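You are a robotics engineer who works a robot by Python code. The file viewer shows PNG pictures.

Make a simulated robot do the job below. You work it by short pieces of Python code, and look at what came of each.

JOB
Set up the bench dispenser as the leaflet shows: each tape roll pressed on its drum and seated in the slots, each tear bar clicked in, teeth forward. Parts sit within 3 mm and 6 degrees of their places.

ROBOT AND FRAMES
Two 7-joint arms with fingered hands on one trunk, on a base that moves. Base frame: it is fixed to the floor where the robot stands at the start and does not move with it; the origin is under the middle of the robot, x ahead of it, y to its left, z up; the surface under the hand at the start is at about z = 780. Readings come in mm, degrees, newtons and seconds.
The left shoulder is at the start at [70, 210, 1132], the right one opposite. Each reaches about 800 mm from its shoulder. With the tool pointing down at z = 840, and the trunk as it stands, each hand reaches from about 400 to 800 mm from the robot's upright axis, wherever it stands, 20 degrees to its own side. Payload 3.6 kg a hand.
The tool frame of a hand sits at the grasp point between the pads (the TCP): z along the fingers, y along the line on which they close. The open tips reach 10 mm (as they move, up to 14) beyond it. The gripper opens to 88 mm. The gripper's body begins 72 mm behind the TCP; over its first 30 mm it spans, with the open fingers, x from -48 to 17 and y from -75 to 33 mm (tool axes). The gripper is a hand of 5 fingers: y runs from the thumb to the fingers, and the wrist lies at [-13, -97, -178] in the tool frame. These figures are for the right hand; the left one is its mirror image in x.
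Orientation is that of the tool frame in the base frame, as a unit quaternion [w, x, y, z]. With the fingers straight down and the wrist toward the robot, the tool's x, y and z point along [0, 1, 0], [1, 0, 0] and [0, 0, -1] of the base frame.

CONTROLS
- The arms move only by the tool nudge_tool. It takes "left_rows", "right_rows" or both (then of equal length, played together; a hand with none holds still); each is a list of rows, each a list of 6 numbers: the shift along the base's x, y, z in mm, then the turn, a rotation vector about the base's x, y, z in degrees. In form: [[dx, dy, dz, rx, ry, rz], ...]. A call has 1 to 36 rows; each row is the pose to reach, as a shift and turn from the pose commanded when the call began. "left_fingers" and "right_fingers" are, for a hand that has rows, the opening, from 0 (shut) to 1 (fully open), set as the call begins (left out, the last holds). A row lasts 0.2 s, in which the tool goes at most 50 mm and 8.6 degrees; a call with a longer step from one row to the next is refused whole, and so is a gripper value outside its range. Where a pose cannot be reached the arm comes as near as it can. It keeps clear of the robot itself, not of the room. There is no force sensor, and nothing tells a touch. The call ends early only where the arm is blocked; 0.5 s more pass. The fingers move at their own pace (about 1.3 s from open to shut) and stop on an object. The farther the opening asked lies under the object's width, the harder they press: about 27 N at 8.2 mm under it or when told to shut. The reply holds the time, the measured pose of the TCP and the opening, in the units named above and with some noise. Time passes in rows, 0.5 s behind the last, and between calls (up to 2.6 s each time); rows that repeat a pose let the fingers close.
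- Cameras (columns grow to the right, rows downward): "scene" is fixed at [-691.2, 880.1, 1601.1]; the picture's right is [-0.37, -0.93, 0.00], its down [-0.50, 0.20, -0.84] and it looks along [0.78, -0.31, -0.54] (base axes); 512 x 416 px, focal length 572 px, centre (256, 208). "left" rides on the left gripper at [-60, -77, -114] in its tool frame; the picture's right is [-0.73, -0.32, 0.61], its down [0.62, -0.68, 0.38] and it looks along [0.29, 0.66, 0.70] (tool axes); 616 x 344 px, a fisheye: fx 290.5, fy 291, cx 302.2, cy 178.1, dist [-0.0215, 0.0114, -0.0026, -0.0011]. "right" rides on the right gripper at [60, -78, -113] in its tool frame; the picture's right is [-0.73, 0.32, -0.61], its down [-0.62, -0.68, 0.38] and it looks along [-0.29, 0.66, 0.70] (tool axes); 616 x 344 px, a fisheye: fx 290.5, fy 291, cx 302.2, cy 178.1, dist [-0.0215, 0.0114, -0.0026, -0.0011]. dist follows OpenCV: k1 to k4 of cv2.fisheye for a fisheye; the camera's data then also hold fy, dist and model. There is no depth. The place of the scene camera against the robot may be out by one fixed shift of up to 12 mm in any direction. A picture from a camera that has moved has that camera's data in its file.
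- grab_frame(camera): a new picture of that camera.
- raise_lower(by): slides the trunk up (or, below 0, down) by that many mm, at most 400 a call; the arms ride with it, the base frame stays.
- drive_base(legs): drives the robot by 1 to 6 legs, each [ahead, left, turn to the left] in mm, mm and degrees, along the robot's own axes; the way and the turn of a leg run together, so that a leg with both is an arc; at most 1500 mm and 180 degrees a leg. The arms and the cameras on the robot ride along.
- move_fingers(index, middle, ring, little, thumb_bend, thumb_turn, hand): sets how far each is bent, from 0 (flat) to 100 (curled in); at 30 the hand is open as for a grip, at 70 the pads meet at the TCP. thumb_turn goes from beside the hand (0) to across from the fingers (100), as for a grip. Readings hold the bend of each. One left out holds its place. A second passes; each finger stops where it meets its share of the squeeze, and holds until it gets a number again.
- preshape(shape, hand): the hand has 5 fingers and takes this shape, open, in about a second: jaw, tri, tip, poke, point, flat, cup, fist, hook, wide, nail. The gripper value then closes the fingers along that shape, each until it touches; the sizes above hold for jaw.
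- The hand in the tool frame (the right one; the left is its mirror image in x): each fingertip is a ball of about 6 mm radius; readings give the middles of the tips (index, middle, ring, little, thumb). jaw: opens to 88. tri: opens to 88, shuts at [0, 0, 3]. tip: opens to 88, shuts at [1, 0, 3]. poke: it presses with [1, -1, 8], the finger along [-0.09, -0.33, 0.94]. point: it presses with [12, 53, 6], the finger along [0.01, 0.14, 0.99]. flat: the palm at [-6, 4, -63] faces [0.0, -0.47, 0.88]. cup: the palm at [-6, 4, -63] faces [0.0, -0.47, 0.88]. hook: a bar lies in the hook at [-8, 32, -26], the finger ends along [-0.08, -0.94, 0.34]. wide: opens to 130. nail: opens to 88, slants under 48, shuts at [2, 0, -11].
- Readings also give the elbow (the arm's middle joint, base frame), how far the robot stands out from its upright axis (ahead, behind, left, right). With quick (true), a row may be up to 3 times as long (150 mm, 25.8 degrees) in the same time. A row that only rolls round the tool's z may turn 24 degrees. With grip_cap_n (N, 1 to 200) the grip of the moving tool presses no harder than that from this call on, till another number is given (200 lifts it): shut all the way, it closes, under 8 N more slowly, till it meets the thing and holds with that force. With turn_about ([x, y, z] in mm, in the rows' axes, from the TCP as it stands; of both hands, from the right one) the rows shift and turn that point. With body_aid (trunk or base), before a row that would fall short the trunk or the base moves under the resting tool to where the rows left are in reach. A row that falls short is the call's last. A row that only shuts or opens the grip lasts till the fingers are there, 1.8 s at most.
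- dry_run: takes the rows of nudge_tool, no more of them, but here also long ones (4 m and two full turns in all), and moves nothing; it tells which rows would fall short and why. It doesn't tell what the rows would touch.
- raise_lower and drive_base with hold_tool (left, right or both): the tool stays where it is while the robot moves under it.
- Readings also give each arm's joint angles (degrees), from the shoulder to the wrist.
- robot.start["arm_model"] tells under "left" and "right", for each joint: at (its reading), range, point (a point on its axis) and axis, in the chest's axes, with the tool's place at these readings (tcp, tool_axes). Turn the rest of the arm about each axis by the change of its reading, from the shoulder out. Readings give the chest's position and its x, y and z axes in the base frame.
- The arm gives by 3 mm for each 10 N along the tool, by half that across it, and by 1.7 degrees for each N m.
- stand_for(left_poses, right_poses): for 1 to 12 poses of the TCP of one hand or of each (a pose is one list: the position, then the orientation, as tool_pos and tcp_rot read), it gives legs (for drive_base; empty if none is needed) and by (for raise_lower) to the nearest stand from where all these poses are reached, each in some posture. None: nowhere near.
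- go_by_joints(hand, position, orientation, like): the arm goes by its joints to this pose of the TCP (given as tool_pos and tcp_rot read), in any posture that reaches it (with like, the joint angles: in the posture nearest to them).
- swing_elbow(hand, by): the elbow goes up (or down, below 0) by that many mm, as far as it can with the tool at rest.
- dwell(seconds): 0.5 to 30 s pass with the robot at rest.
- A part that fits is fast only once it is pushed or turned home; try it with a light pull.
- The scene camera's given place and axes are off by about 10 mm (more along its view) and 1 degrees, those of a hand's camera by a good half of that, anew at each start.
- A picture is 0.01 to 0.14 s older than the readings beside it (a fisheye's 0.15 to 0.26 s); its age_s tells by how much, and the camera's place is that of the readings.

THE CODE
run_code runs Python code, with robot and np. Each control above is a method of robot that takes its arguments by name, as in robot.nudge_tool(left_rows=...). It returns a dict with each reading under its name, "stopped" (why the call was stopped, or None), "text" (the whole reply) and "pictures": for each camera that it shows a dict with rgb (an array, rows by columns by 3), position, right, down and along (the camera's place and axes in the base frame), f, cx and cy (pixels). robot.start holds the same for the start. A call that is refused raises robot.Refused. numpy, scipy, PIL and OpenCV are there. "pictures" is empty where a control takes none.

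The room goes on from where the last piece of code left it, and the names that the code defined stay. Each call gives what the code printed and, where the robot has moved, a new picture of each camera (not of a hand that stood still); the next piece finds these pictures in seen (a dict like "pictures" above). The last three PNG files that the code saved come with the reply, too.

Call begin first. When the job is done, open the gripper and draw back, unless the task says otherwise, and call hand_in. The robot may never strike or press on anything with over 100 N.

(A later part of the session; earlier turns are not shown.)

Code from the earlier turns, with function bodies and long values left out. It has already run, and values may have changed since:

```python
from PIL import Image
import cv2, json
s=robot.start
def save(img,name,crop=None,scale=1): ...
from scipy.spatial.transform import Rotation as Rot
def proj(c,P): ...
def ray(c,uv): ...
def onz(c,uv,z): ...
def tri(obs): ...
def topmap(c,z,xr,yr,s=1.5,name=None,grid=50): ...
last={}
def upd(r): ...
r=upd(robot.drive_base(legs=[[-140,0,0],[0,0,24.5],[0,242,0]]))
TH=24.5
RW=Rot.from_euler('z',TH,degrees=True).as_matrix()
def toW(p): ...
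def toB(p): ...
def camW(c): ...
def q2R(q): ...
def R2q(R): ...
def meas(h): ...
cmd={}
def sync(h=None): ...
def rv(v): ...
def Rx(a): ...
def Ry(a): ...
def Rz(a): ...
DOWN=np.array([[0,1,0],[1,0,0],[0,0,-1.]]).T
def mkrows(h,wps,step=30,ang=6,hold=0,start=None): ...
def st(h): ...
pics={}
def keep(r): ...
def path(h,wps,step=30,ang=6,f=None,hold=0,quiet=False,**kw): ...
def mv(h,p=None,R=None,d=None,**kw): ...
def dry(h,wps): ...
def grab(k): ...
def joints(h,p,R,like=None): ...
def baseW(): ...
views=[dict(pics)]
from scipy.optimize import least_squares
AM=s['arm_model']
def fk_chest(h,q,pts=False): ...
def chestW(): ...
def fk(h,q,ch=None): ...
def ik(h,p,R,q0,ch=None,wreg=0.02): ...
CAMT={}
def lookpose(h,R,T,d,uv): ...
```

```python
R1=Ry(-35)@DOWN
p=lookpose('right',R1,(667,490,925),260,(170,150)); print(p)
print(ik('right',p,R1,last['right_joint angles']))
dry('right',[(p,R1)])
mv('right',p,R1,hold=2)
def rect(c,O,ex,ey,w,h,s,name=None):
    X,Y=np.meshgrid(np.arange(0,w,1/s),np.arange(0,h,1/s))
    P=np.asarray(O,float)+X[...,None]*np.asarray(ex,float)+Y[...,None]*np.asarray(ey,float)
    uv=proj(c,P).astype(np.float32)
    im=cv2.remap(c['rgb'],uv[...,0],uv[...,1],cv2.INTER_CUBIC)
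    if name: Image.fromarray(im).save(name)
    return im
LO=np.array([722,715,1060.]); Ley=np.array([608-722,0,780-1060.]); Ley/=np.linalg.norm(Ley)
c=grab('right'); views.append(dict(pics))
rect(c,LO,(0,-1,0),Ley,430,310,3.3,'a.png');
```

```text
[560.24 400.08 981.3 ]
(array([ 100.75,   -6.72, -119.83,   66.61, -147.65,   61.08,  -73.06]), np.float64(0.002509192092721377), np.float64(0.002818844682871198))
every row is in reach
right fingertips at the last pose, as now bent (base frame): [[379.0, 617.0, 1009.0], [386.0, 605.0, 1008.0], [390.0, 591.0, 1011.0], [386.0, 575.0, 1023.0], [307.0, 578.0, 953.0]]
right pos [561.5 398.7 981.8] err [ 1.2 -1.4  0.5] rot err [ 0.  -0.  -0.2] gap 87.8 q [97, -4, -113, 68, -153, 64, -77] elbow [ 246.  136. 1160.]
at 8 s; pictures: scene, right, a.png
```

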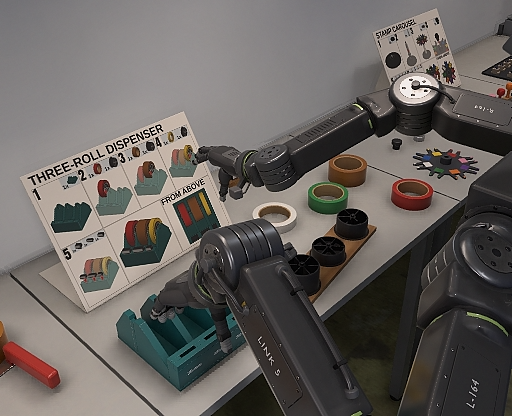

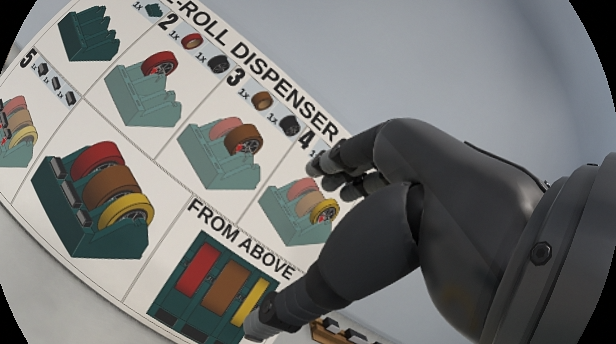

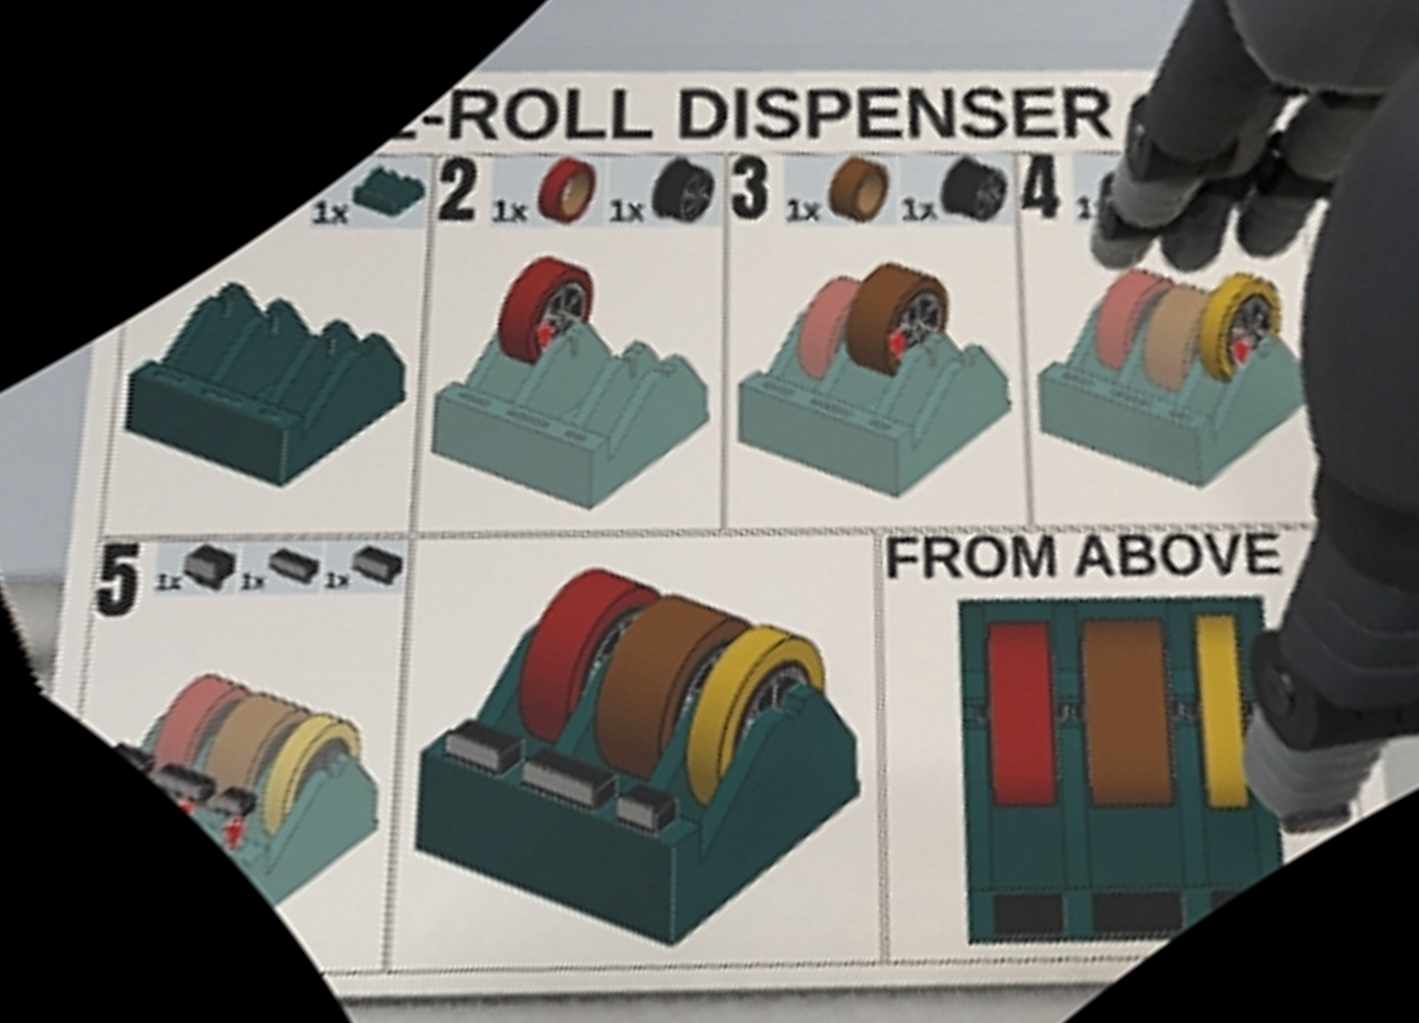

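```python
mv('right',(605,400,1010),R1,hold=2)
c=grab('right'); views.append(dict(pics))
rect(c,LO+np.array([0,-110,0]),(0,-1,0),Ley,240,170,6,'a.png');
mv('right',(565,290,915),R1,hold=2)
c=grab('right'); views.append(dict(pics))
rect(c,LO+np.array([0,-190,0])+Ley*140,(0,-1,0),Ley,240,170,6,'b.png');
```

```text
right pos [ 604.7  399.7 1011.4] err [-0.3 -0.3  1.4] rot err [ 0.  -0.  -0.1] gap 87.8 q [91, -7, -100, 52, -156, 58, -93] elbow [ 242.  152. 1137.]
right pos [563.8 289.9 916.4] err [-1.2 -0.1  1.4] rot err [ 0.1 -0.2 -0. ] gap 87.8 q [94, 11, -121, 81, -165, 60, -66] elbow [ 246.   53. 1143.]
at 11 s; pictures: scene, right, a.png, b.png
```

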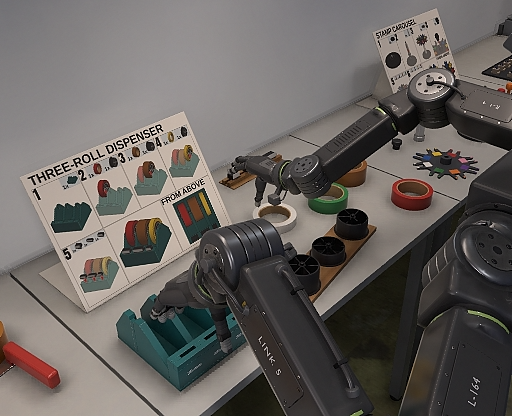

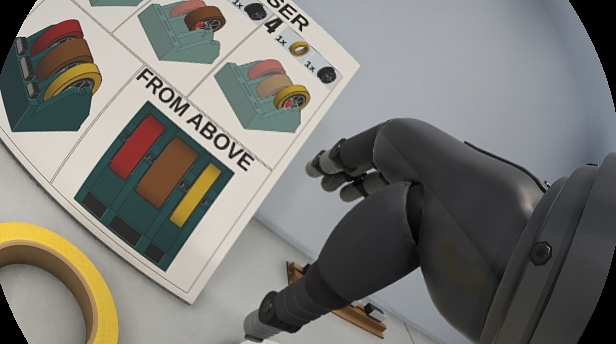

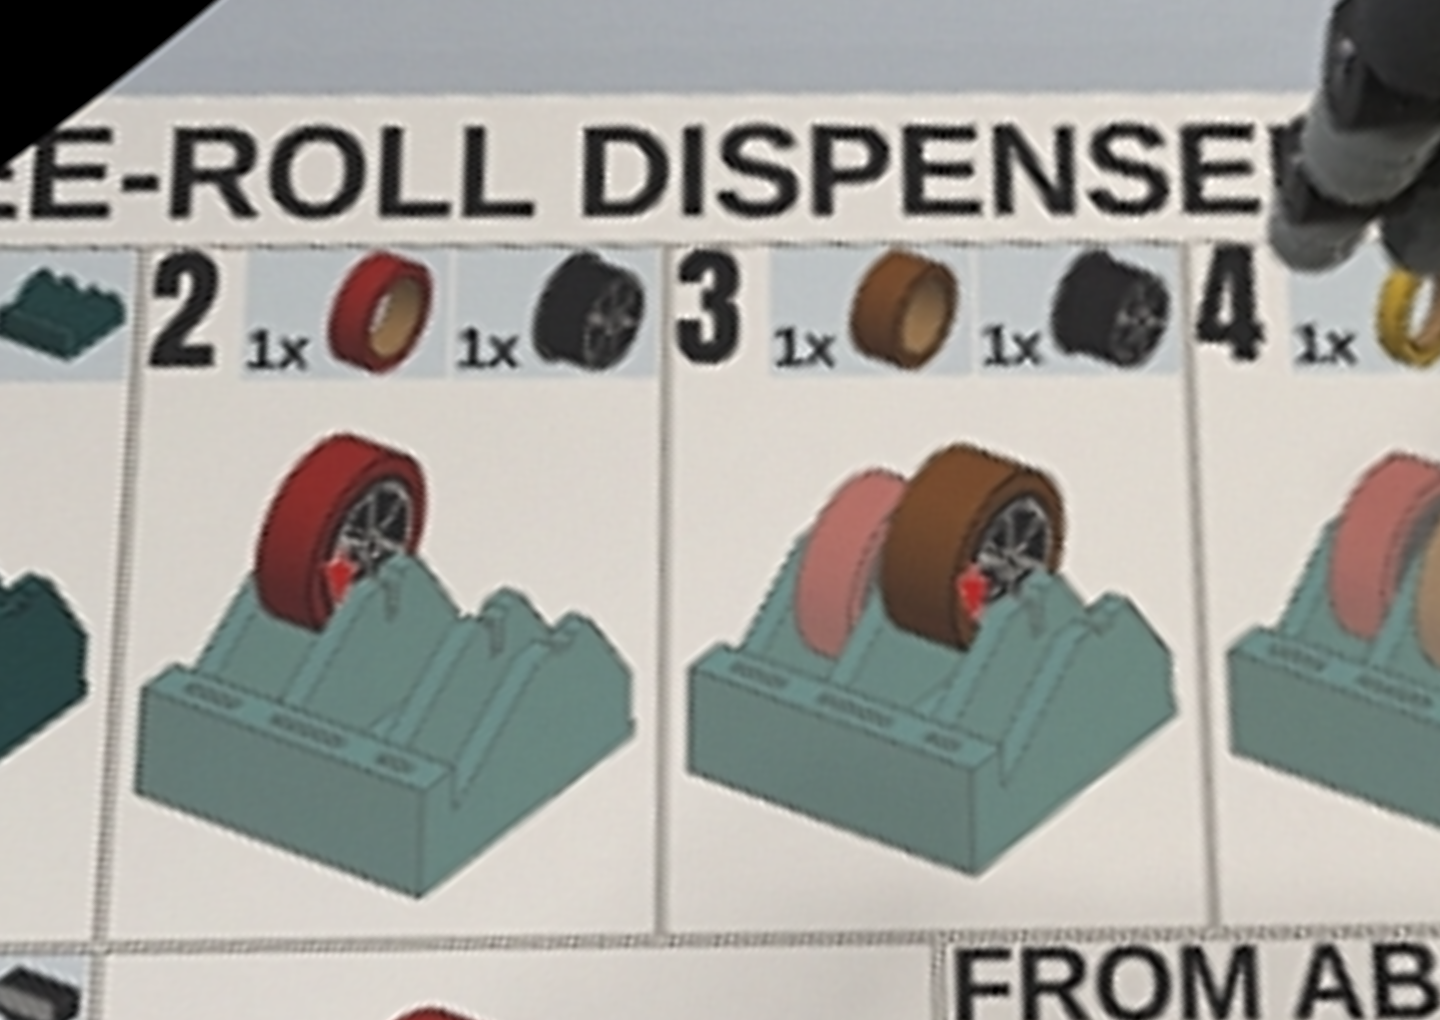

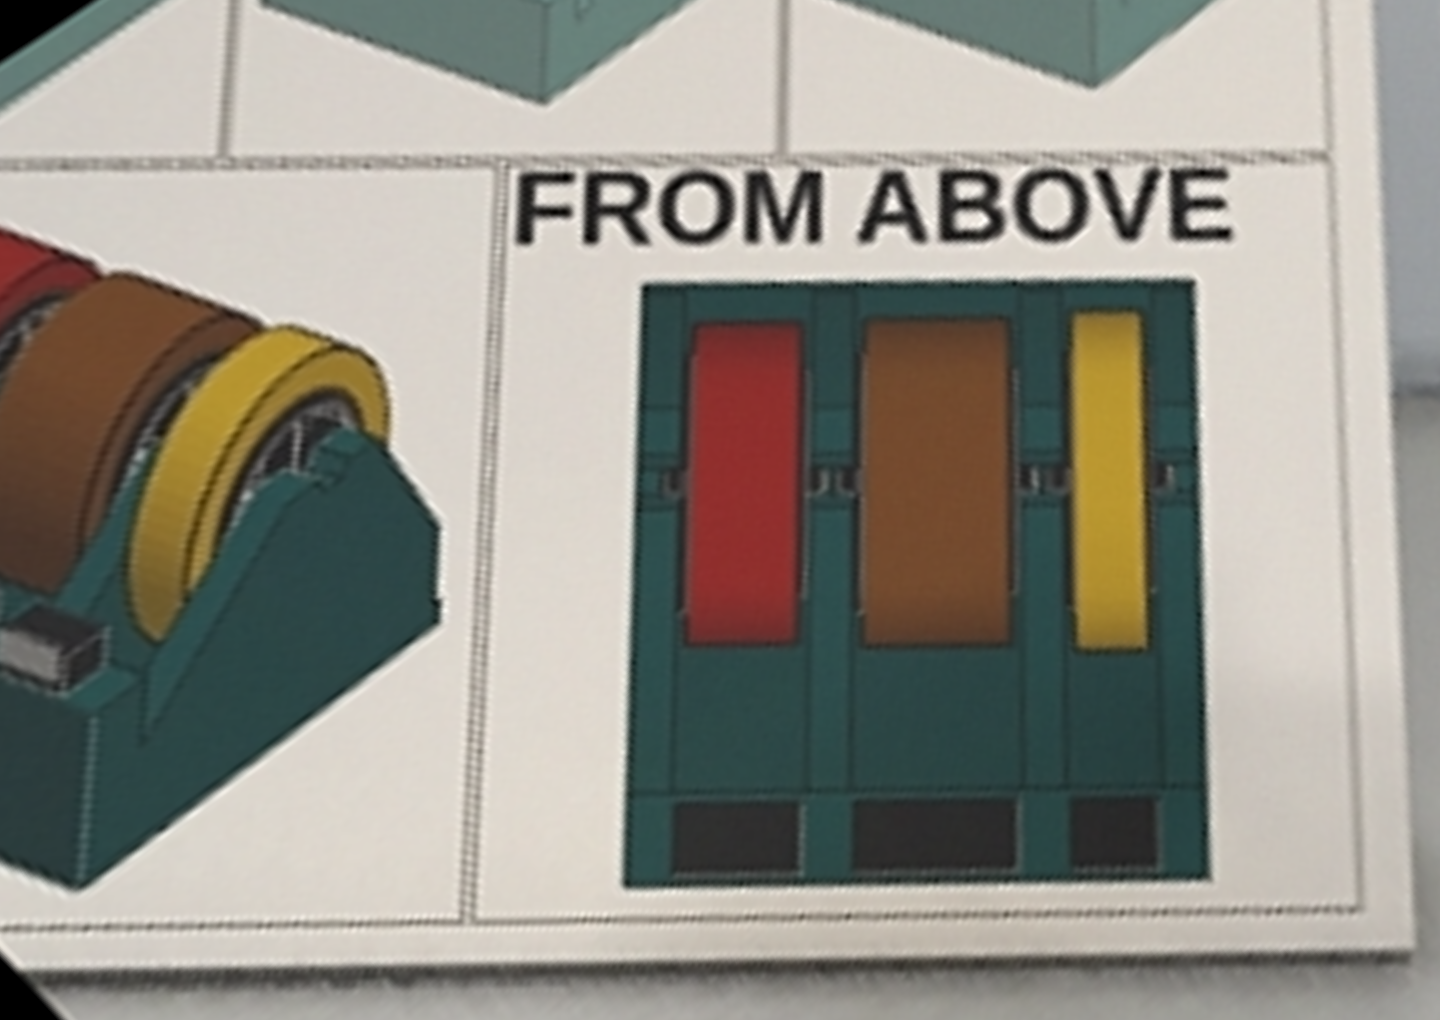

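```python
def boxd(P,lo,hi):
    d=np.maximum(np.maximum(np.array(lo)-P,P-np.array(hi)),0); return np.linalg.norm(d,axis=-1)
OBS={'table':([245,-2000,740],[850,3000,780]),'wall':([845,-2000,0],[900,3000,3000]),
     'disp':([310,520,780],[505,708,892]),'drums':([280,50,780],[440,405,850]),
     'rolls':([290,-180,780],[610,100,832]),'rolls2':([455,140,780],[610,450,806]),'bars':([725,-70,780],[800,170,830]),
     'other':([400,-900,780],[850,-250,900]),'otherL':([400,800,780],[850,1300,900])}
def leafd(P):
    O=np.array([606,285,780.]); e=np.array([135,0,265.]); Ln=np.linalg.norm(e); e/=Ln
    a=np.clip((P-O)@e,0,Ln); b=np.clip(P[...,1],285,714)
    Q=O+a[...,None]*e; Q[...,1]=b
    return np.linalg.norm(P-Q,axis=-1)
def handpts(h):
    sx=1 if h=='right' else -1
    P=[(5,52,0,9),(-23,52,0,9),(-36,50,-16,9),(0,-52,0,10),(8,52,-40,12),(-36,50,-50,12),(0,-40,-45,16),(-14,0,-80,35),(-14,-35,-110,40),(60,-78,-113,25),(-13,-70,-145,45)]
    P=np.array(P,float); P[:,0]*=sx; return P
def clear(h,q,ch=None):
    p,R,J=fk(h,q,ch); H=handpts(h)
    pts=[p+H[:,:3]@R.T]; rad=[H[:,3]]
    for a,b in((J[1],J[3]),(J[3],J[5]),(J[5],J[6])):
        pts.append(np.linspace(a,b,6)); rad.append(np.full(6,58))
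    P=np.vstack(pts); rad=np.concatenate(rad)
    out={k:(boxd(P,*b)-rad).min() for k,b in OBS.items()}; out['leaflet']=(leafd(P)-rad).min()
    return out
def plan(h,wps,q=None,start=None,ch=None,verbose=True):
    q=np.array(last[h+'_joint angles']) if q is None else q
    p0,R0=start or cmd[h]
    for wp in wps:
        p1=np.asarray(wp[0],float);R1_=wp[1] if wp[1] is not None else R0
        w=Rot.from_matrix(R1_@R0.T).as_rotvec(); n=max(1,int(max(np.linalg.norm(p1-p0)/60,np.degrees(np.linalg.norm(w))/15))+1)
        worst={};we=0
        for i in range(1,n+1):
            q,e1,e2=ik(h,p0+(p1-p0)*i/n,Rot.from_rotvec(w*i/n).as_matrix()@R0,q,ch); we=max(we,e1+e2)
            for k,v in clear(h,q,ch).items(): worst[k]=min(worst.get(k,1e9),v)
        if verbose: print(p1.round(0),'q',q.round(0),'err %.1f'%we,{k:int(v) for k,v in worst.items() if v<50})
        p0,R0=p1,R1_
    return q
T=np.array([668,480,915.])
def viewR(h,yaw,pitch,roll,uv):
    R=Ry(-35)@DOWN; d=R@ray(CAMT[h],np.array(uv,float))
    return Rz(yaw)@Ry(pitch)@rv(d*roll)@R
wr=[]
for yaw,pitch,roll,d,uv in [(0,10,0,300,(190,170)),(25,10,-35,280,(190,170)),(35,25,20,300,(190,170)),(10,15,55,280,(190,170)),(30,0,80,270,(190,170)),(0,30,20,300,(240,120)),(20,0,-10,330,(150,200))]:
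    R=viewR('right',yaw,pitch,roll,uv); wr.append((lookpose('right',R,T,d,uv),R))
plan('right',wr);
```

```text
[ 539.  414. 1014.] q [ 105.   -7. -114.   66. -131.   61.  -86.] err 0.0 {}
[ 604.  396. 1031.] q [ 102.   -2. -113.   49. -103.   25. -169.] err 0.0 {}
[ 611.  361. 1030.] q [  94.  -11.  -83.   14.  -89.   49. -171.] err 1.3 {}
[539. 410. 971.] q [  99.   -1. -112.   69. -130.   58.  -41.] err 0.0 {}
[553. 387. 916.] q [  81.   13. -103.   73. -163.   36.  -20.] err 1.9 {}
[516. 433. 990.] q [ 102.   -8. -108.   57. -110.   62.  -86.] err 0.0 {}
[ 564.  362. 1060.] q [ 101.   15. -103.   80. -150.   40. -107.] err 0.0 {}
at 11 s; pictures: none, as the robot has not moved
```

```python
shots={'left':[],'right':[]}
def shot(h):
    r=robot.grab_frame(camera=h); keep(r)
    c=dict(pics[h]); c['tp'],c['tR']=meas(h); c['cp'],c['cR']=cmd[h]; c['base']=baseW(); shots[h].append(c); return c
ok=mv('right',(545,350,1000),R1)
for i in (0,1,6,5,3,4):
    if not mv('right',*wr[i],hold=3): break
    c=shot('right')
    print('   cam in tool',c['tR'].T@(c['position']-c['tp']),c['tR'].T@c['along'])
def sheet(ims,name,n=2):
    ims=list(ims)
    while len(ims)%n: ims.append(np.zeros_like(ims[0]))
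    Image.fromarray(np.vstack([np.hstack(ims[i:i+n]) for i in range(0,len(ims),n)])).save(name)
sheet([c['rgb'] for c in shots['right']],'a.png')
print(robot.grab_frame(camera='right').keys())
```

```text
right pos [ 544.8  350.2 1001.3] err [-0.2  0.2  1.3] rot err [-0.  -0.2 -0.2] gap 87.8 q [104, 5, -118, 83, -152, 66, -72] elbow [ 245.   86. 1197.]
right pos [ 538.5  413.1 1014.4] err [-0.9 -1.1 -0. ] rot err [-0.2 -0.2 -0.2] gap 87.8 q [100, -5, -107, 67, -138, 66, -89] elbow [ 241.  142. 1189.]
   cam in tool [  59.23  -77.69 -113.28] [-0.29  0.66  0.7 ]
right pos [ 603.8  395.2 1030.6] err [-0.5 -1.  -0.6] rot err [-0.   0.1  0.1] gap 87.8 q [100, -1, -109, 50, -107, 27, -169] elbow [ 246.  122. 1182.]
   cam in tool [  59.64  -77.08 -114.78] [-0.29  0.66  0.7 ]
right pos [ 563.8  361.  1060.6] err [-0.5 -0.8  0.8] rot err [-0.   0.2 -0.1] gap 87.8 q [97, 16, -98, 80, -151, 42, -112] elbow [ 245.   35. 1171.]
   cam in tool [  59.22  -77.5  -112.64] [-0.29  0.66  0.7 ]
right pos [515.  430.7 989.7] err [-0.9 -2.5 -0.6] rot err [ 0.   0.1 -0.2] gap 87.8 q [94, -6, -92, 58, -124, 71, -90] elbow [ 242.  152. 1152.]
   cam in tool [  61.54  -76.75 -113.3 ] [-0.29  0.66  0.7 ]
right pos [538.2 409.3 972.3] err [-0.8 -1.2  1.5] rot err [ 0.1 -0.2 -0.1] gap 87.8 q [90, 2, -95, 71, -141, 66, -50] elbow [ 251.  107. 1128.]
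   cam in tool [  59.85  -77.89 -112.5 ] [-0.29  0.66  0.7 ]
right pos [552.4 385.4 917.9] err [-0.5 -2.   1.4] rot err [-0.5  0.2  0.1] gap 87.8 q [83, 14, -104, 76, -164, 38, -18] elbow [ 245.   46. 1086.]
   cam in tool [  61.33  -77.07 -112.45] [-0.29  0.66  0.7 ]
dict_keys(['stopped', 'text', 'taken', 'pictures'])
at 24 s; pictures: scene, right, a.png
```

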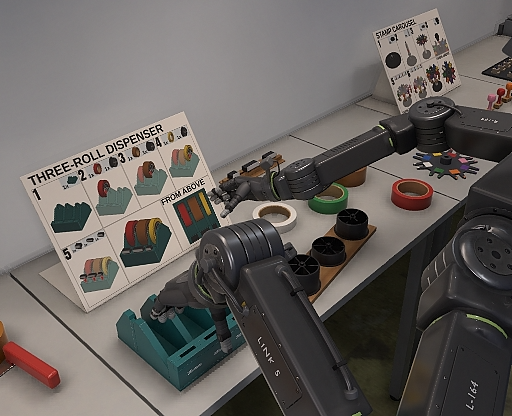

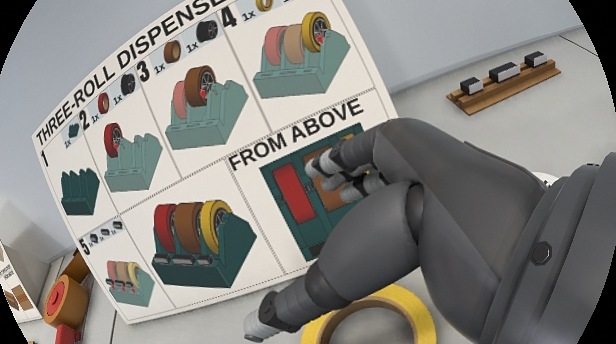

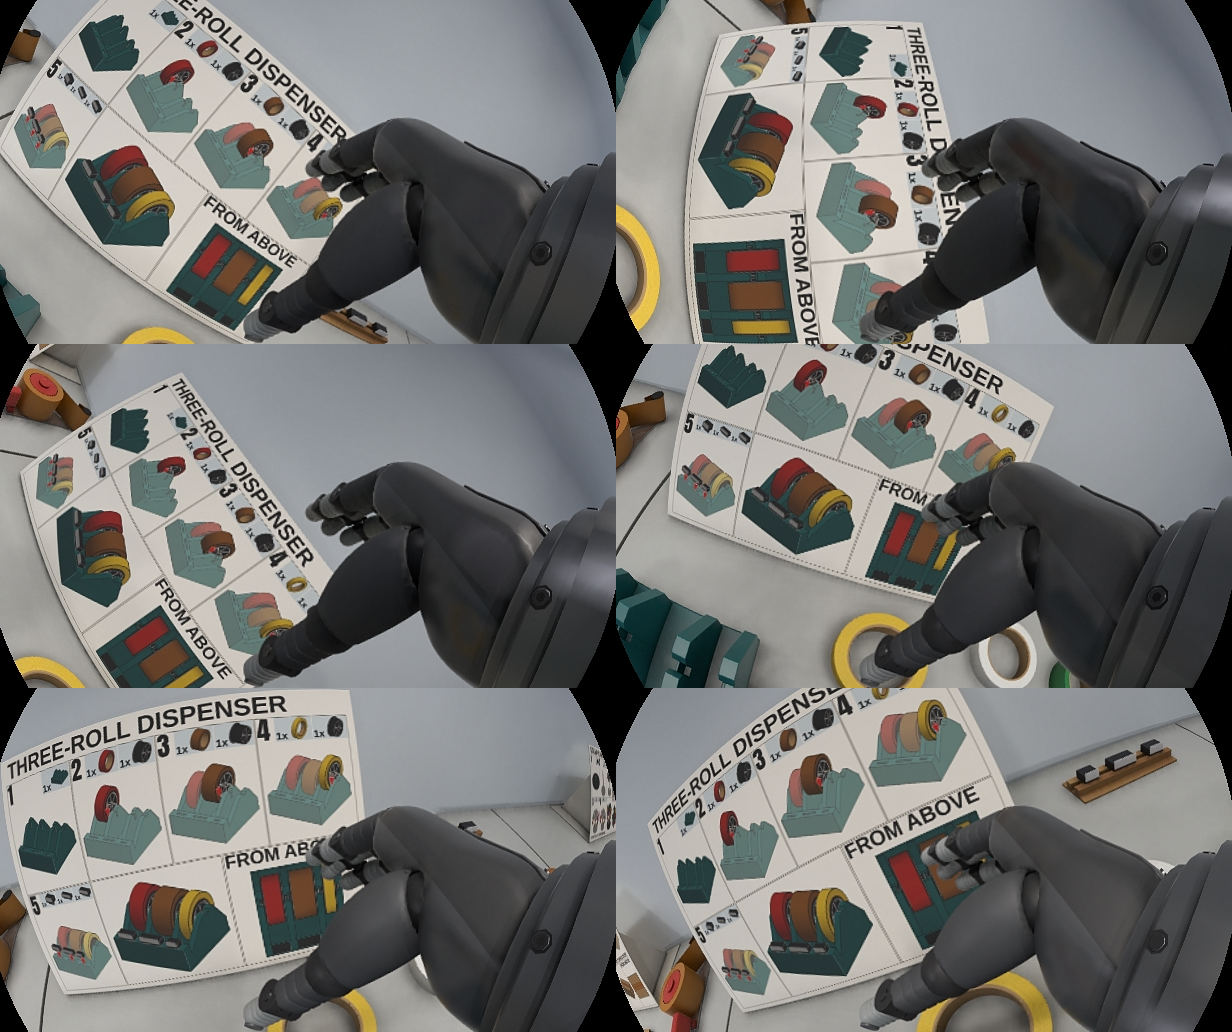

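```python
for i in range(4):
    r=robot.grab_frame(camera='right'); c=r['pictures']['right']; print(c['position'],np.round(c['along']*1000,1),r['taken'])
for i in range(3):
    r=upd(robot.dwell(seconds=0.5)); print(r['right_tool_pos'],r['right_tcp_rot'],r['chest position'])
def cmat(c): return np.stack([c['right'],c['down'],c['along']],1)
def fix(c,x):
    # x: mount correction in camera frame (t mm, rot deg)
    M=cmat(c); U,_,Vt=np.linalg.svd(M); M=U@Vt
    o=dict(c); o['position']=c['position']+M@x[:3]; M2=M@rv(x[3:6])
    o['right'],o['down'],o['along']=M2.T; return o
def handmask(h):
    m=np.zeros((344,616),np.uint8)
    poly=np.array([(235,344),(240,305),(295,265),(325,205),(298,175),(305,148),(385,110),(470,132),(545,172),(616,140),(616,344)])
    if h=='left': poly[:,0]=604-poly[:,0]; poly[poly[:,0]<0,0]=0
    cv2.fillPoly(m,[poly],1); return m
def plane_from(x): # u0 at z=780 & v=500, tilt, yaw
    Rm=Rz(x[2])@Ry(x[1]); ex=Rm@np.array([0,-1,0.]); ey=Rm@np.array([0,0,-1.])
    O=np.array([x[0],500,780.])-ex*220-ey*300
    return O,ex,ey
def leaf_tracks(cs,hs,px,xs,ref=0,S=1.5):
    O,ex,ey=plane_from(px); ims=[];ms=[]
    for c,h in zip(cs,hs):
        c2=fix(c,xs[h]); im=rect(c2,O,ex,ey,440,300,S); ims.append(cv2.cvtColor(im,cv2.COLOR_RGB2GRAY).astype(np.float32))
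        c3=dict(c2); c3['rgb']=((1-handmask(h))*(c['rgb'].sum(2)>12)*255).astype(np.uint8)
        ms.append(rect(c3,O,ex,ey,440,300,S)>250)
    g=ims[ref]; pts=cv2.goodFeaturesToTrack(g,150,0.02,14,mask=cv2.erode(ms[ref].astype(np.uint8),np.ones((41,41))))[:,0].astype(int)
    obs=[];w=16;sr=16
    for j,(x,y) in enumerate(pts):
        if min(x,y)<w+sr+4 or x>g.shape[1]-w-sr-8 or y>g.shape[0]-w-sr-4: continue
        t=g[y-w:y+w+1,x-w:x+w+1]
        for i,im in enumerate(ims):
            res=cv2.matchTemplate(im[y-w-sr:y+w+sr+1,x-w-sr:x+w+sr+1],t,cv2.TM_CCOEFF_NORMED)
            _,mx,_,(a,b)=cv2.minMaxLoc(res)
            if mx<0.85 or a in(0,2*sr) or b in(0,2*sr): continue
            if not ms[i][y+b-sr-w:y+b-sr+w+1,x+a-sr-w:x+a-sr+w+1].all(): continue
            da=0.5*(res[b,a-1]-res[b,a+1])/(res[b,a-1]-2*res[b,a]+res[b,a+1]); db=0.5*(res[b-1,a]-res[b+1,a])/(res[b-1,a]-2*res[b,a]+res[b+1,a])
            P=O+ex*(x+a-sr+da)/S+ey*(y+b-sr+db)/S
            obs.append((j,i,*proj(fix(cs[i],xs[hs[i]]),P)))
    return np.array(obs),ims
def calib(cs,hs,px,xs,ref):
    obs,ims=leaf_tracks(cs,hs,px,xs,ref); J=obs[:,0].astype(int); I=obs[:,1].astype(int); n=len(cs)
    def f(z,ret=False):
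        O,ex,ey=plane_from(z[:3]); nn=np.cross(ex,ey); X={'right':z[3:9],'left':z[9:15]}
        Q=np.zeros((len(obs),2)); e=z[15:].reshape(n,6)
        for i in range(n):
            c=fix(cs[i],X[hs[i]]+e[i]); m=I==i; d=ray(c,obs[m,2:]); t=((O-c['position'])@nn)/(d@nn); P=c['position']+d*t[:,None]-O
            Q[m]=np.c_[P@ex,P@ey]
        mean=np.stack([np.bincount(J,Q[:,k])/np.maximum(np.bincount(J),1) for k in(0,1)],1)
        r=(Q-mean[J])
        if ret: return r
        return np.r_[r.ravel()/0.6,(e/np.array([.5,.5,.5,.1,.1,.1])).ravel(),z[3:15]/np.array([5,5,5,.6,.6,.6]*2)]
    o=least_squares(f,np.r_[px,xs['right'],xs['left'],np.zeros(6*n)],loss='soft_l1')
    cov=np.linalg.inv(o.jac.T@o.jac); sd=np.sqrt(np.diag(cov))
    print(len(obs),'rms',f(o.x,True).std(),'plane',o.x[:3],'\nright',o.x[3:9],sd[3:9],'\nleft',o.x[9:15],sd[9:15]); print(o.x[15:].reshape(n,6))
    return o.x[:3],{'right':o.x[3:9],'left':o.x[9:15]},ims
XS={'right':np.zeros(6),'left':np.zeros(6)}; PX=np.array([608,27,1.])
cs=shots['right']+[v['right'] for v in views[1:4]]
for it in range(2): PX,XS,ims=calib(cs,['right']*len(cs),PX,XS,0)
```

```text
[ 272.3  512.1 1031. ] [ 625.   450.5 -637.5] 
[ 272.3  512.1 1031. ] [ 625.   450.5 -637.5] 
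[ 272.3  512.1 1031. ] [ 625.   450.5 -637.5] 
[ 272.3  512.1 1031. ] [ 625.   450.5 -637.5] 
[342.9, 579.8, 917.9] [-0.385, 0.637, 0.571, 0.348] [-239.3, 222.9, 1129.3]
[342.8, 579.9, 917.8] [-0.385, 0.637, 0.571, 0.348] [-239.3, 222.9, 1129.3]
[342.9, 579.9, 917.8] [-0.384, 0.636, 0.572, 0.347] [-239.3, 222.9, 1129.3]
876 rms 0.5492548430651925 plane [604.62  30.08   1.12] 
right [ 2.99 -1.26 -0.09 -0.02  0.21  0.22] [0.88 0.56 1.26 0.11 0.09 0.18] 
left [ 0. -0. -0.  0.  0. -0.] [5.  5.  5.  0.6 0.6 0.6]
[[ 0.09 -0.36  0.73  0.01  0.05 -0.08]
 [-0.68 -0.08  1.28  0.02 -0.06  0.09]
 [ 0.03 -0.08  0.02 -0.01  0.04 -0.06]
 [ 0.35 -0.17 -0.29  0.09  0.13 -0.02]
 [ 0.45 -0.23 -0.26  0.01 -0.03 -0.03]
 [-0.08  1.02 -0.82 -0.   -0.04 -0.03]
 [-0.14  0.33 -0.07 -0.03 -0.01  0.08]
 [-0.75  0.56 -0.08 -0.1  -0.12 -0.01]
 [ 0.4  -0.34  0.17  0.02  0.04  0.13]]
806 rms 0.6242951437607863 plane [604.25  30.1    1.18] 
right [ 3.15 -1.32 -0.26 -0.03  0.2   0.21] [0.87 0.56 1.26 0.11 0.09 0.19] 
left [-0.  0.  0. -0. -0. -0.] [5.  5.  5.  0.6 0.6 0.6]
[[ 0.04 -0.36  0.76  0.01  0.07 -0.07]
 [-0.64 -0.07  1.23  0.02 -0.06  0.1 ]
 [ 0.06 -0.06  0.01 -0.    0.04 -0.06]
 [ 0.29 -0.16 -0.34  0.07  0.15 -0.02]
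 [ 0.45 -0.25 -0.17  0.02 -0.03 -0.05]
 [-0.08  0.97 -0.74 -0.   -0.05 -0.03]
 [-0.13  0.25 -0.07 -0.05 -0.    0.09]
 [-0.77  0.56 -0.04 -0.1  -0.11 -0.01]
 [ 0.54 -0.31  0.08  0.02  0.03  0.13]]
at 26 s; pictures: scene
```

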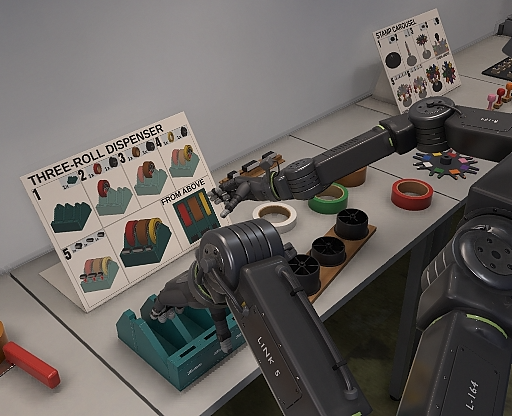

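```python
for c in shots['right']:
    M=cmat(c); Rt=M@cmat(CAMT['right']).T; pt=c['position']-c['cR']@np.array([60,-78,-113])
    print('camderived-cmd',pt-c['cp'],'read-cmd',c['tp']-c['cp'],np.degrees(Rot.from_matrix(c['tR'].T@M@cmat(CAMT['right']).T).as_rotvec()))
RP=Ry(-25)@DOWN
plan('right',[((500,330,1000),R1),((400,0,1020),RP)])
wl=[]
for yaw,pitch,roll,d,uv in [(0,10,0,300,(414,170)),(-25,10,35,290,(414,170)),(-20,0,10,330,(454,200)),(0,30,-20,300,(364,120)),(-10,15,-55,280,(414,170)),(-25,0,-70,270,(414,170)),(10,5,-30,280,(414,170))]:
    R=viewR('left',yaw,pitch,roll,uv); wl.append((lookpose('left',R,np.array([675,470,910.]),d,uv),R))
plan('left',[((380,640,1040),Ry(-30)@DOWN)]+wl);
```

```text
camderived-cmd [-0.77 -1.15 -0.29] read-cmd [-0.92 -1.1  -0.04] [-0.02  0.11 -0.01]
camderived-cmd [-0.63 -0.63  1.59] read-cmd [-0.47 -0.95 -0.63] [ 0.02 -0.06  0.06]
camderived-cmd [ 0.54 -0.95  1.46] read-cmd [-0.52 -0.85  0.77] [-0.1   0.2   0.01]
camderived-cmd [ 0.89 -1.17  0.25] read-cmd [-0.95 -2.45 -0.6 ] [ 0.17 -0.06  0.02]
camderived-cmd [-1.06 -1.19  0.7 ] read-cmd [-0.82 -1.15  1.45] [ 0.01 -0.06  0.17]
camderived-cmd [ 1.35 -0.58  2.88] read-cmd [-0.48 -2.02  1.42] [0.01 0.01 0.09]
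[ 500.  330. 1000.] q [ 116.    4. -129.   97. -146.   67.  -58.] err 0.0 {}
[ 400.    0. 1020.] q [  92.   81.  -90.  129. -142.   54. -115.] err 0.0 {}
[ 380.  640. 1040.] q [-19.  87.  24. 131.  39. -48.  59.] err 0.0 {}
[ 547.  537. 1011.] q [-57. 139.  42.  96.  37. -35.  95.] err 0.0 {}
[ 605.  557. 1034.] q [-62. 144.  40.  66.  -3.  18.  90.] err 0.0 {}
[ 572.  589. 1056.] q [-58. 130.  42.  81.  29.   4.  75.] err 0.0 {}
[524. 518. 986.] q [-58. 141.  45.  89.  79. -37.  78.] err 0.0 {}
[546. 541. 966.] q [-61. 137.  40.  92.  48. -26. 132.] err 0.0 {}
[559. 562. 915.] q [-65. 136.  32.  85.  14.  -7. 171.] err 31.9 {'disp': 33}
[531. 509. 961.] q [-65. 144.  42. 103.  25. -58. 145.] err 9.2 {'disp': 26}
at 26 s; pictures: none, as the robot has not moved
```

```python
path('right',[((500,330,1000),R1),((430,30,1020),R1)])
qs=np.array([100,20,110,90,145,-60,80.])
pL=np.array([430,620,1060.]); RL=Ry(-35)@DOWN
q,e1,e2=ik('left',pL,RL,qs); print(q,e1,e2)
q0=np.array(last['left_joint angles'])
for t in np.linspace(0,1,9):
    qq=q0+(q-q0)*t; p,R,J=fk('left',qq); print(p.round(0),J[3].round(0),{k:int(v) for k,v in clear('left',qq).items() if v<80})
plan('left',wl,q=q,start=(pL,RL));
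```

```text
right pos [ 428.4   29.9 1022.9] err [-1.6 -0.1  2.9] rot err [-0.3  0.1 -0.4] gap 87.8 q [75, 74, -76, 128, -161, 57, -105] elbow [  48. -198. 1108.]
[143.1  -13.31 144.4  124.33 145.68  60.42  43.46] 0.008653631394636973 0.00457090388452035
[ 193.  741. 1049.] [-159.  797. 1088.] {}
[ 181.  754. 1225.] [-163.  775. 1014.] {}
[  38.  782. 1351.] [-114.  744.  938.] {}
[-164.  816. 1329.] [-19. 707. 896.] {}
[-289.  840. 1149.] [ 97. 663. 911.] {}
[-236.  839.  913.] [196. 615. 990.] {}
[-12. 801. 775.] [ 246.  562. 1114.] {}
[261. 726. 831.] [ 226.  509. 1249.] {'table': 34, 'disp': 1}
[ 430.  620. 1060.] [ 143.  455. 1357.] {}
[ 547.  537. 1011.] q [127. -22. 146.  95. 139.  38.  69.] err 5.9 {}
[ 605.  557. 1034.] q [114. -11. 131.  65. 119.  63.  49.] err 0.0 {}
[ 572.  589. 1056.] q [121.  -8. 137.  81. 130.  65.  57.] err 0.0 {}
[524. 518. 986.] q [127. -22. 146.  89.  99.  35. 124.] err 0.0 {}
[546. 541. 966.] q [121. -18. 144.  92. 130.  39. 123.] err 0.0 {}
[559. 562. 915.] q [103.  -9. 139.  80. 144.  63. 121.] err 0.0 {'disp': 11}
[531. 509. 961.] q [119. -22. 146.  97. 154.  42.  91.] err 43.9 {'disp': 20}
at 32 s; pictures: scene, right
```

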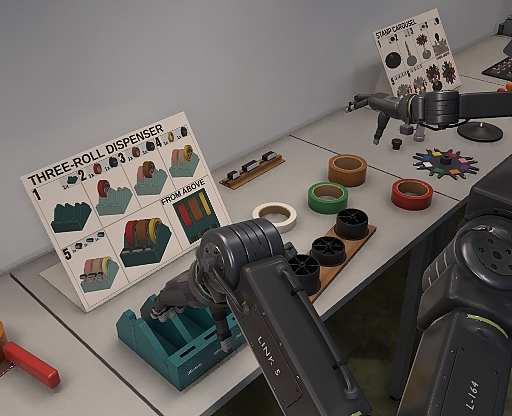

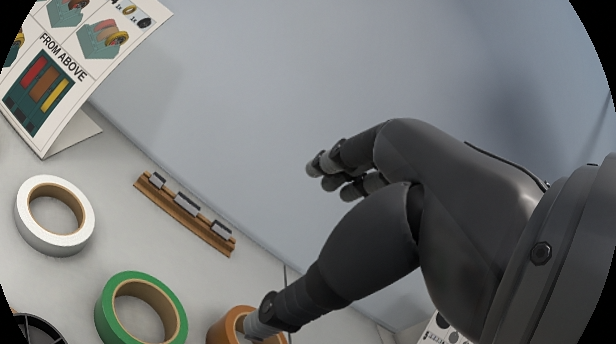

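```python
pL=np.array([400,680,1060.]); RL=Ry(-35)@DOWN
mv('left',pL,RL,step=25)
q,e1,e2=ik('left',pL,RL,np.array([90,70,-90,125,35,-55,75.])); print(q,e1,e2)
q0=np.array(last['left_joint angles'])
for t in np.linspace(0,1,7):
    qq=q0+(q-q0)*t; p,R,J=fk('left',qq); print(p.round(0),J[3].round(0),{k:int(v) for k,v in clear('left',qq).items() if v<80})
plan('left',wl,q=q,start=(pL,RL));
```

```text
left pos [ 399.6  678.1 1060.3] err [-0.4 -1.9  0.3] rot err [ 0.1 -0.1  0.2] gap 87.8 q [-45, 86, 51, 125, 40, -40, 54] elbow [ -44.  817. 1119.]
[ 85.32  93.2  -81.64 123.98  37.98 -36.88  58.59] 0.0012630356807768156 0.00018659575305972754
[ 397.  678. 1062.] [ -46.  817. 1117.] {}
[ 403.  662. 1061.] [ -36.  816. 1118.] {}
[ 407.  653. 1062.] [ -29.  816. 1123.] {}
[ 408.  652. 1064.] [ -28.  816. 1130.] {}
[ 407.  659. 1064.] [ -31.  816. 1136.] {}
[ 404.  669. 1064.] [ -38.  816. 1138.] {}
[ 400.  680. 1060.] [ -46.  817. 1134.] {}
[ 547.  537. 1011.] q [ 85.  52. -83.  96.  37. -53.  61.] err 0.0 {}
[ 605.  557. 1034.] q [ 80.  43. -66.  65.  90. -42. -48.] err 0.0 {}
[ 572.  589. 1056.] q [ 72.  55. -59.  81.  79. -31. -11.] err 0.0 {}
[524. 518. 986.] q [ 94.  48. -93.  89.  64. -58.  69.] err 0.0 {}
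[546. 541. 966.] q [ 79.  53. -82.  92.  47. -48. 100.] err 0.0 {}
[559. 562. 915.] q [ 62.  55. -74.  80.  58. -15.  86.] err 0.0 {'disp': 11}
[531. 509. 961.] q [ 72.  47. -78. 103.  14. -70. 108.] err 0.0 {'disp': 20}
at 34 s; pictures: scene, left
```

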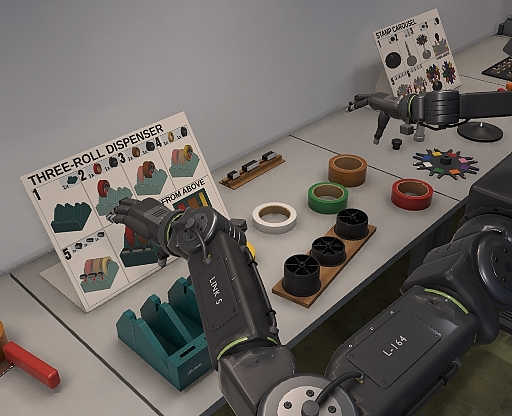

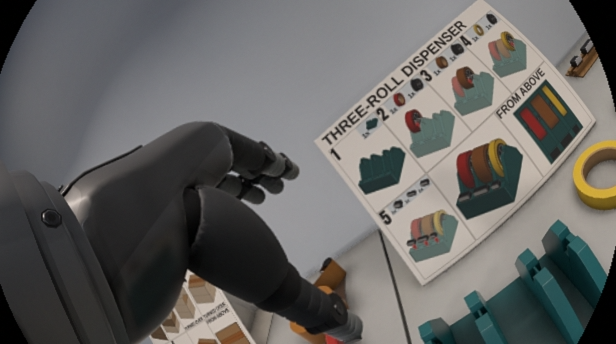

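```python
shot('left')
joints('left',pL,RL,like=q)
wl2=[wl[i] for i in(0,1,2,3,4)]+[(wl[5][0]+np.array([-20,0,60]),wl[5][1])]
for w in wl2:
    if not mv('left',*w,hold=3): break
    shot('left')
sheet([c['rgb'] for c in shots['left']],'a.png')
cs=shots['right']+[v['right'] for v in views[1:4]]+shots['left']; hs=['right']*9+['left']*len(shots['left'])
for it in range(2): PX,XS,ims=calib(cs,hs,PX,XS,0)
```

```text
left pos [ 400.9  680.6 1059.8] err [ 0.9  0.6 -0.2] rot err [ 0.2 -0.   0.1] gap 87.8 q [-55, 86, 58, 124, 36, -38, 58] elbow [ -44.  815. 1132.]
left pos [ 546.3  537.3 1009.5] err [-0.7  0.2 -1.2] rot err [-0.   0.3 -0.1] gap 87.8 q [-59, 138, 43, 97, 34, -36, 96] elbow [ 161.  699. 1251.]
left pos [ 604.8  558.5 1034.3] err [-0.1  1.   0.7] rot err [-0.   0.3 -0.2] gap 87.8 q [-60, 147, 30, 66, 22, 18, 70] elbow [ 185.  666. 1258.]
left pos [ 571.9  589.9 1056.4] err [-0.2  0.8  0.1] rot err [ 0.2 -0.1 -0.3] gap 87.8 q [-61, 128, 45, 82, 30, 3, 71] elbow [ 134.  739. 1228.]
left pos [522.9 518.8 986. ] err [-0.7  0.4  0.1] rot err [-0.  -0.  -0.1] gap 87.8 q [-56, 144, 37, 90, 79, -30, 83] elbow [ 170.  675. 1274.]
left pos [544.8 542.  966. ] err [-1.1  0.5  0.3] rot err [0.1 0.3 0.1] gap 87.8 q [-66, 134, 45, 92, 45, -29, 130] elbow [ 160.  715. 1217.]
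left pos [539.6 558.4 972.4] err [ 1.1 -3.8 -2.2] rot err [4.3 2.8 1.6] gap 87.8 q [-67, 128, 41, 92, 7, -12, 169] elbow [ 140.  741. 1209.]
1357 rms 0.5953177045676507 plane [605.88  29.99   0.97] 
right [ 1.78 -1.53  0.94  0.02  0.25  0.16] [0.55 0.45 0.9  0.08 0.08 0.14] 
left [-0.2  -2.35  1.44  0.39 -0.32  0.25] [0.69 0.58 0.97 0.11 0.1  0.15]
[[-0.01 -0.43  0.68  0.    0.06 -0.06]
 [-0.39 -0.18  1.79 -0.   -0.04  0.09]
 [-0.07 -0.08  0.23 -0.03  0.04 -0.08]
 [ 0.36 -0.2  -0.22  0.1   0.16  0.01]
 [ 0.39  0.07 -0.1   0.   -0.04 -0.04]
 [ 0.09  1.6  -0.52  0.01 -0.01 -0.04]
 [-0.23  0.2  -0.23 -0.05 -0.01  0.07]
 [-0.91  0.66 -0.21 -0.09 -0.13 -0.  ]
 [ 0.52 -0.59 -0.02  0.06  0.02  0.08]
 [ 0.15  1.25 -0.1  -0.41  0.61  0.16]
 [ 0.05 -0.22  0.78  0.01 -0.01 -0.09]
 [ 0.07 -0.45  0.22 -0.06 -0.   -0.19]
 [-0.86  0.05 -0.11  0.09  0.01  0.04]
 [-0.52 -0.26 -0.85  0.09 -0.04 -0.09]
 [ 0.15  0.46 -0.3  -0.07  0.02  0.04]
 [ 0.61 -0.1   0.35  0.11 -0.18  0.09]]
1356 rms 0.5489684328535608 plane [605.96  30.     0.96] 
right [ 1.89 -1.54  0.89  0.02  0.24  0.15] [0.55 0.45 0.9  0.08 0.08 0.14] 
left [-0.37 -2.35  1.33  0.38 -0.3   0.25] [0.69 0.58 0.97 0.11 0.1  0.15]
[[-0.01 -0.42  0.6   0.01  0.06 -0.07]
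 [-0.4  -0.24  1.63 -0.01 -0.05  0.09]
 [-0.11 -0.04  0.21 -0.02  0.04 -0.07]
 [ 0.41 -0.19 -0.17  0.1   0.14  0.  ]
 [ 0.36  0.08 -0.17  0.   -0.03 -0.03]
 [ 0.11  1.57 -0.5   0.02 -0.01 -0.05]
 [-0.22  0.21 -0.25 -0.05 -0.02  0.06]
 [-0.87  0.6  -0.27 -0.1  -0.14 -0.01]
 [ 0.52 -0.61  0.1   0.04  0.02  0.09]
 [ 0.12  1.46 -0.15 -0.39  0.6   0.16]
 [ 0.05 -0.24  0.76  0.02 -0.01 -0.09]
 [ 0.1  -0.39  0.22 -0.06 -0.   -0.2 ]
 [-0.88  0.04 -0.04  0.09  0.    0.04]
 [-0.54 -0.29 -0.9   0.08 -0.04 -0.08]
 [ 0.16  0.46 -0.28 -0.07  0.02  0.04]
 [ 0.62 -0.11  0.3   0.11 -0.19  0.09]]
at 51 s; pictures: scene, left, a.png
```

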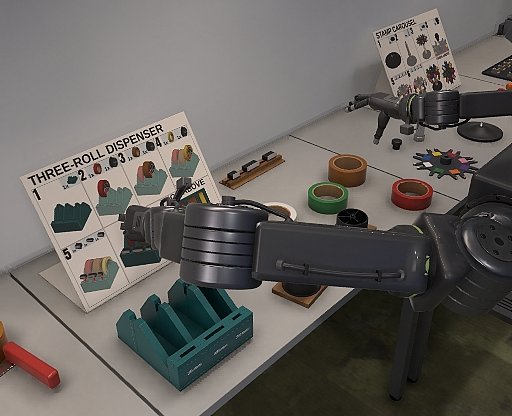

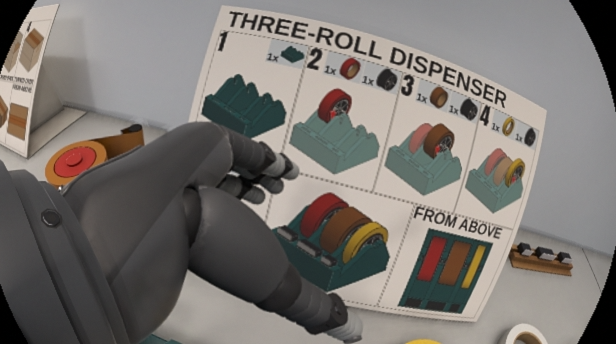

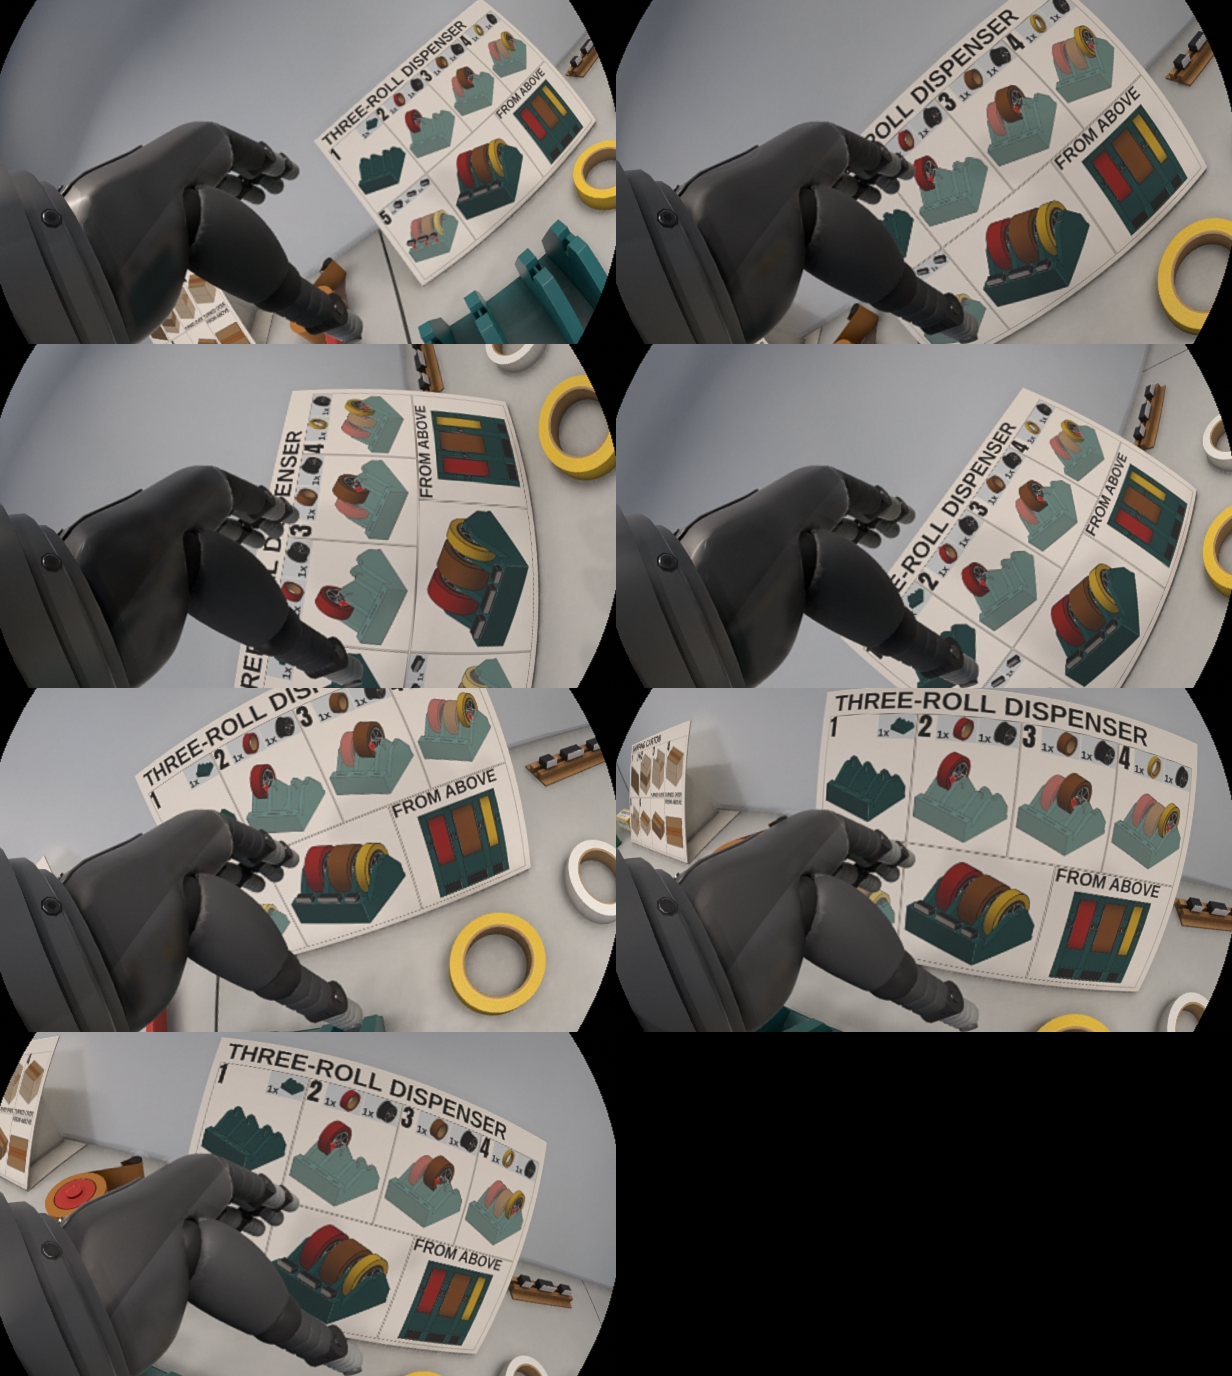

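```python
raw={}
XS['scene']=np.zeros(6)
def keep(r):
    for k,c in r.get('pictures',{}).items(): raw[k]=camW(c); pics[k]=fix(raw[k],XS[k])
old_shots=shots; shots={'left':[],'right':[]}
def shot(h,dw=True):
    if dw: upd(robot.dwell(seconds=0.5))
    r=robot.grab_frame(camera=h); keep(r)
    c=dict(pics[h]); c['tp'],c['tR']=meas(h); c['cp'],c['cR']=cmd[h]; c['base']=baseW(); shots[h].append(c); return c
for h in('left','right'): CAMT[h]['position']=np.array([60. if h=='right' else -60,-77.5,-113.5]); CAMT[h]=fix(CAMT[h],XS[h])
def aim(h,T,d,uv,vdir,Rref):
    # orientation nearest Rref whose pixel ray points along vdir
    a=Rref@ray(CAMT[h],np.array(uv,float)); b=np.asarray(vdir,float)/np.linalg.norm(vdir)
    ax=np.cross(a,b); R=Rot.from_rotvec(ax/np.linalg.norm(ax)*np.arccos(a@b)).as_matrix()@Rref
    return lookpose(h,R,T,d,uv),R
sync('left')
Td=np.array([415,612,850.])
wl=[aim('left',Td,250,(440,160),v,Rz(yw)@DOWN) for v,yw in [((0.7,0,-0.7),0),((0.35,-0.1,-0.9),0),((0.1,-0.3,-0.9),-30),((0.3,-0.7,-0.7),-40)]]
print(plan('left',[((450,640,1040),RL)]+wl))
```

```text
[ 450.  640. 1040.] q [-32. 113.  17. 118.   8. -34. 106.] err 0.0 {}
[335. 688. 943.] q [ -1. 107. -23. 129.  23. -38.  86.] err 0.0 {'disp': 33}
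[385. 700. 960.] q [-34. 117.  16. 102.  94. -40.  29.] err 0.0 {'disp': 45}
[454. 705. 953.] q [-64. 131.  37.  60. 143. -57. -43.] err 0.0 {'disp': 37}
[443. 736. 918.] q [-65. 114.  38.  69. 163. -47. -74.] err 29.2 {'disp': 33, 'otherL': 35}
[-65.   114.4   38.17  69.04 163.   -47.48 -73.84]
at 51 s; pictures: none, as the robot has not moved
```

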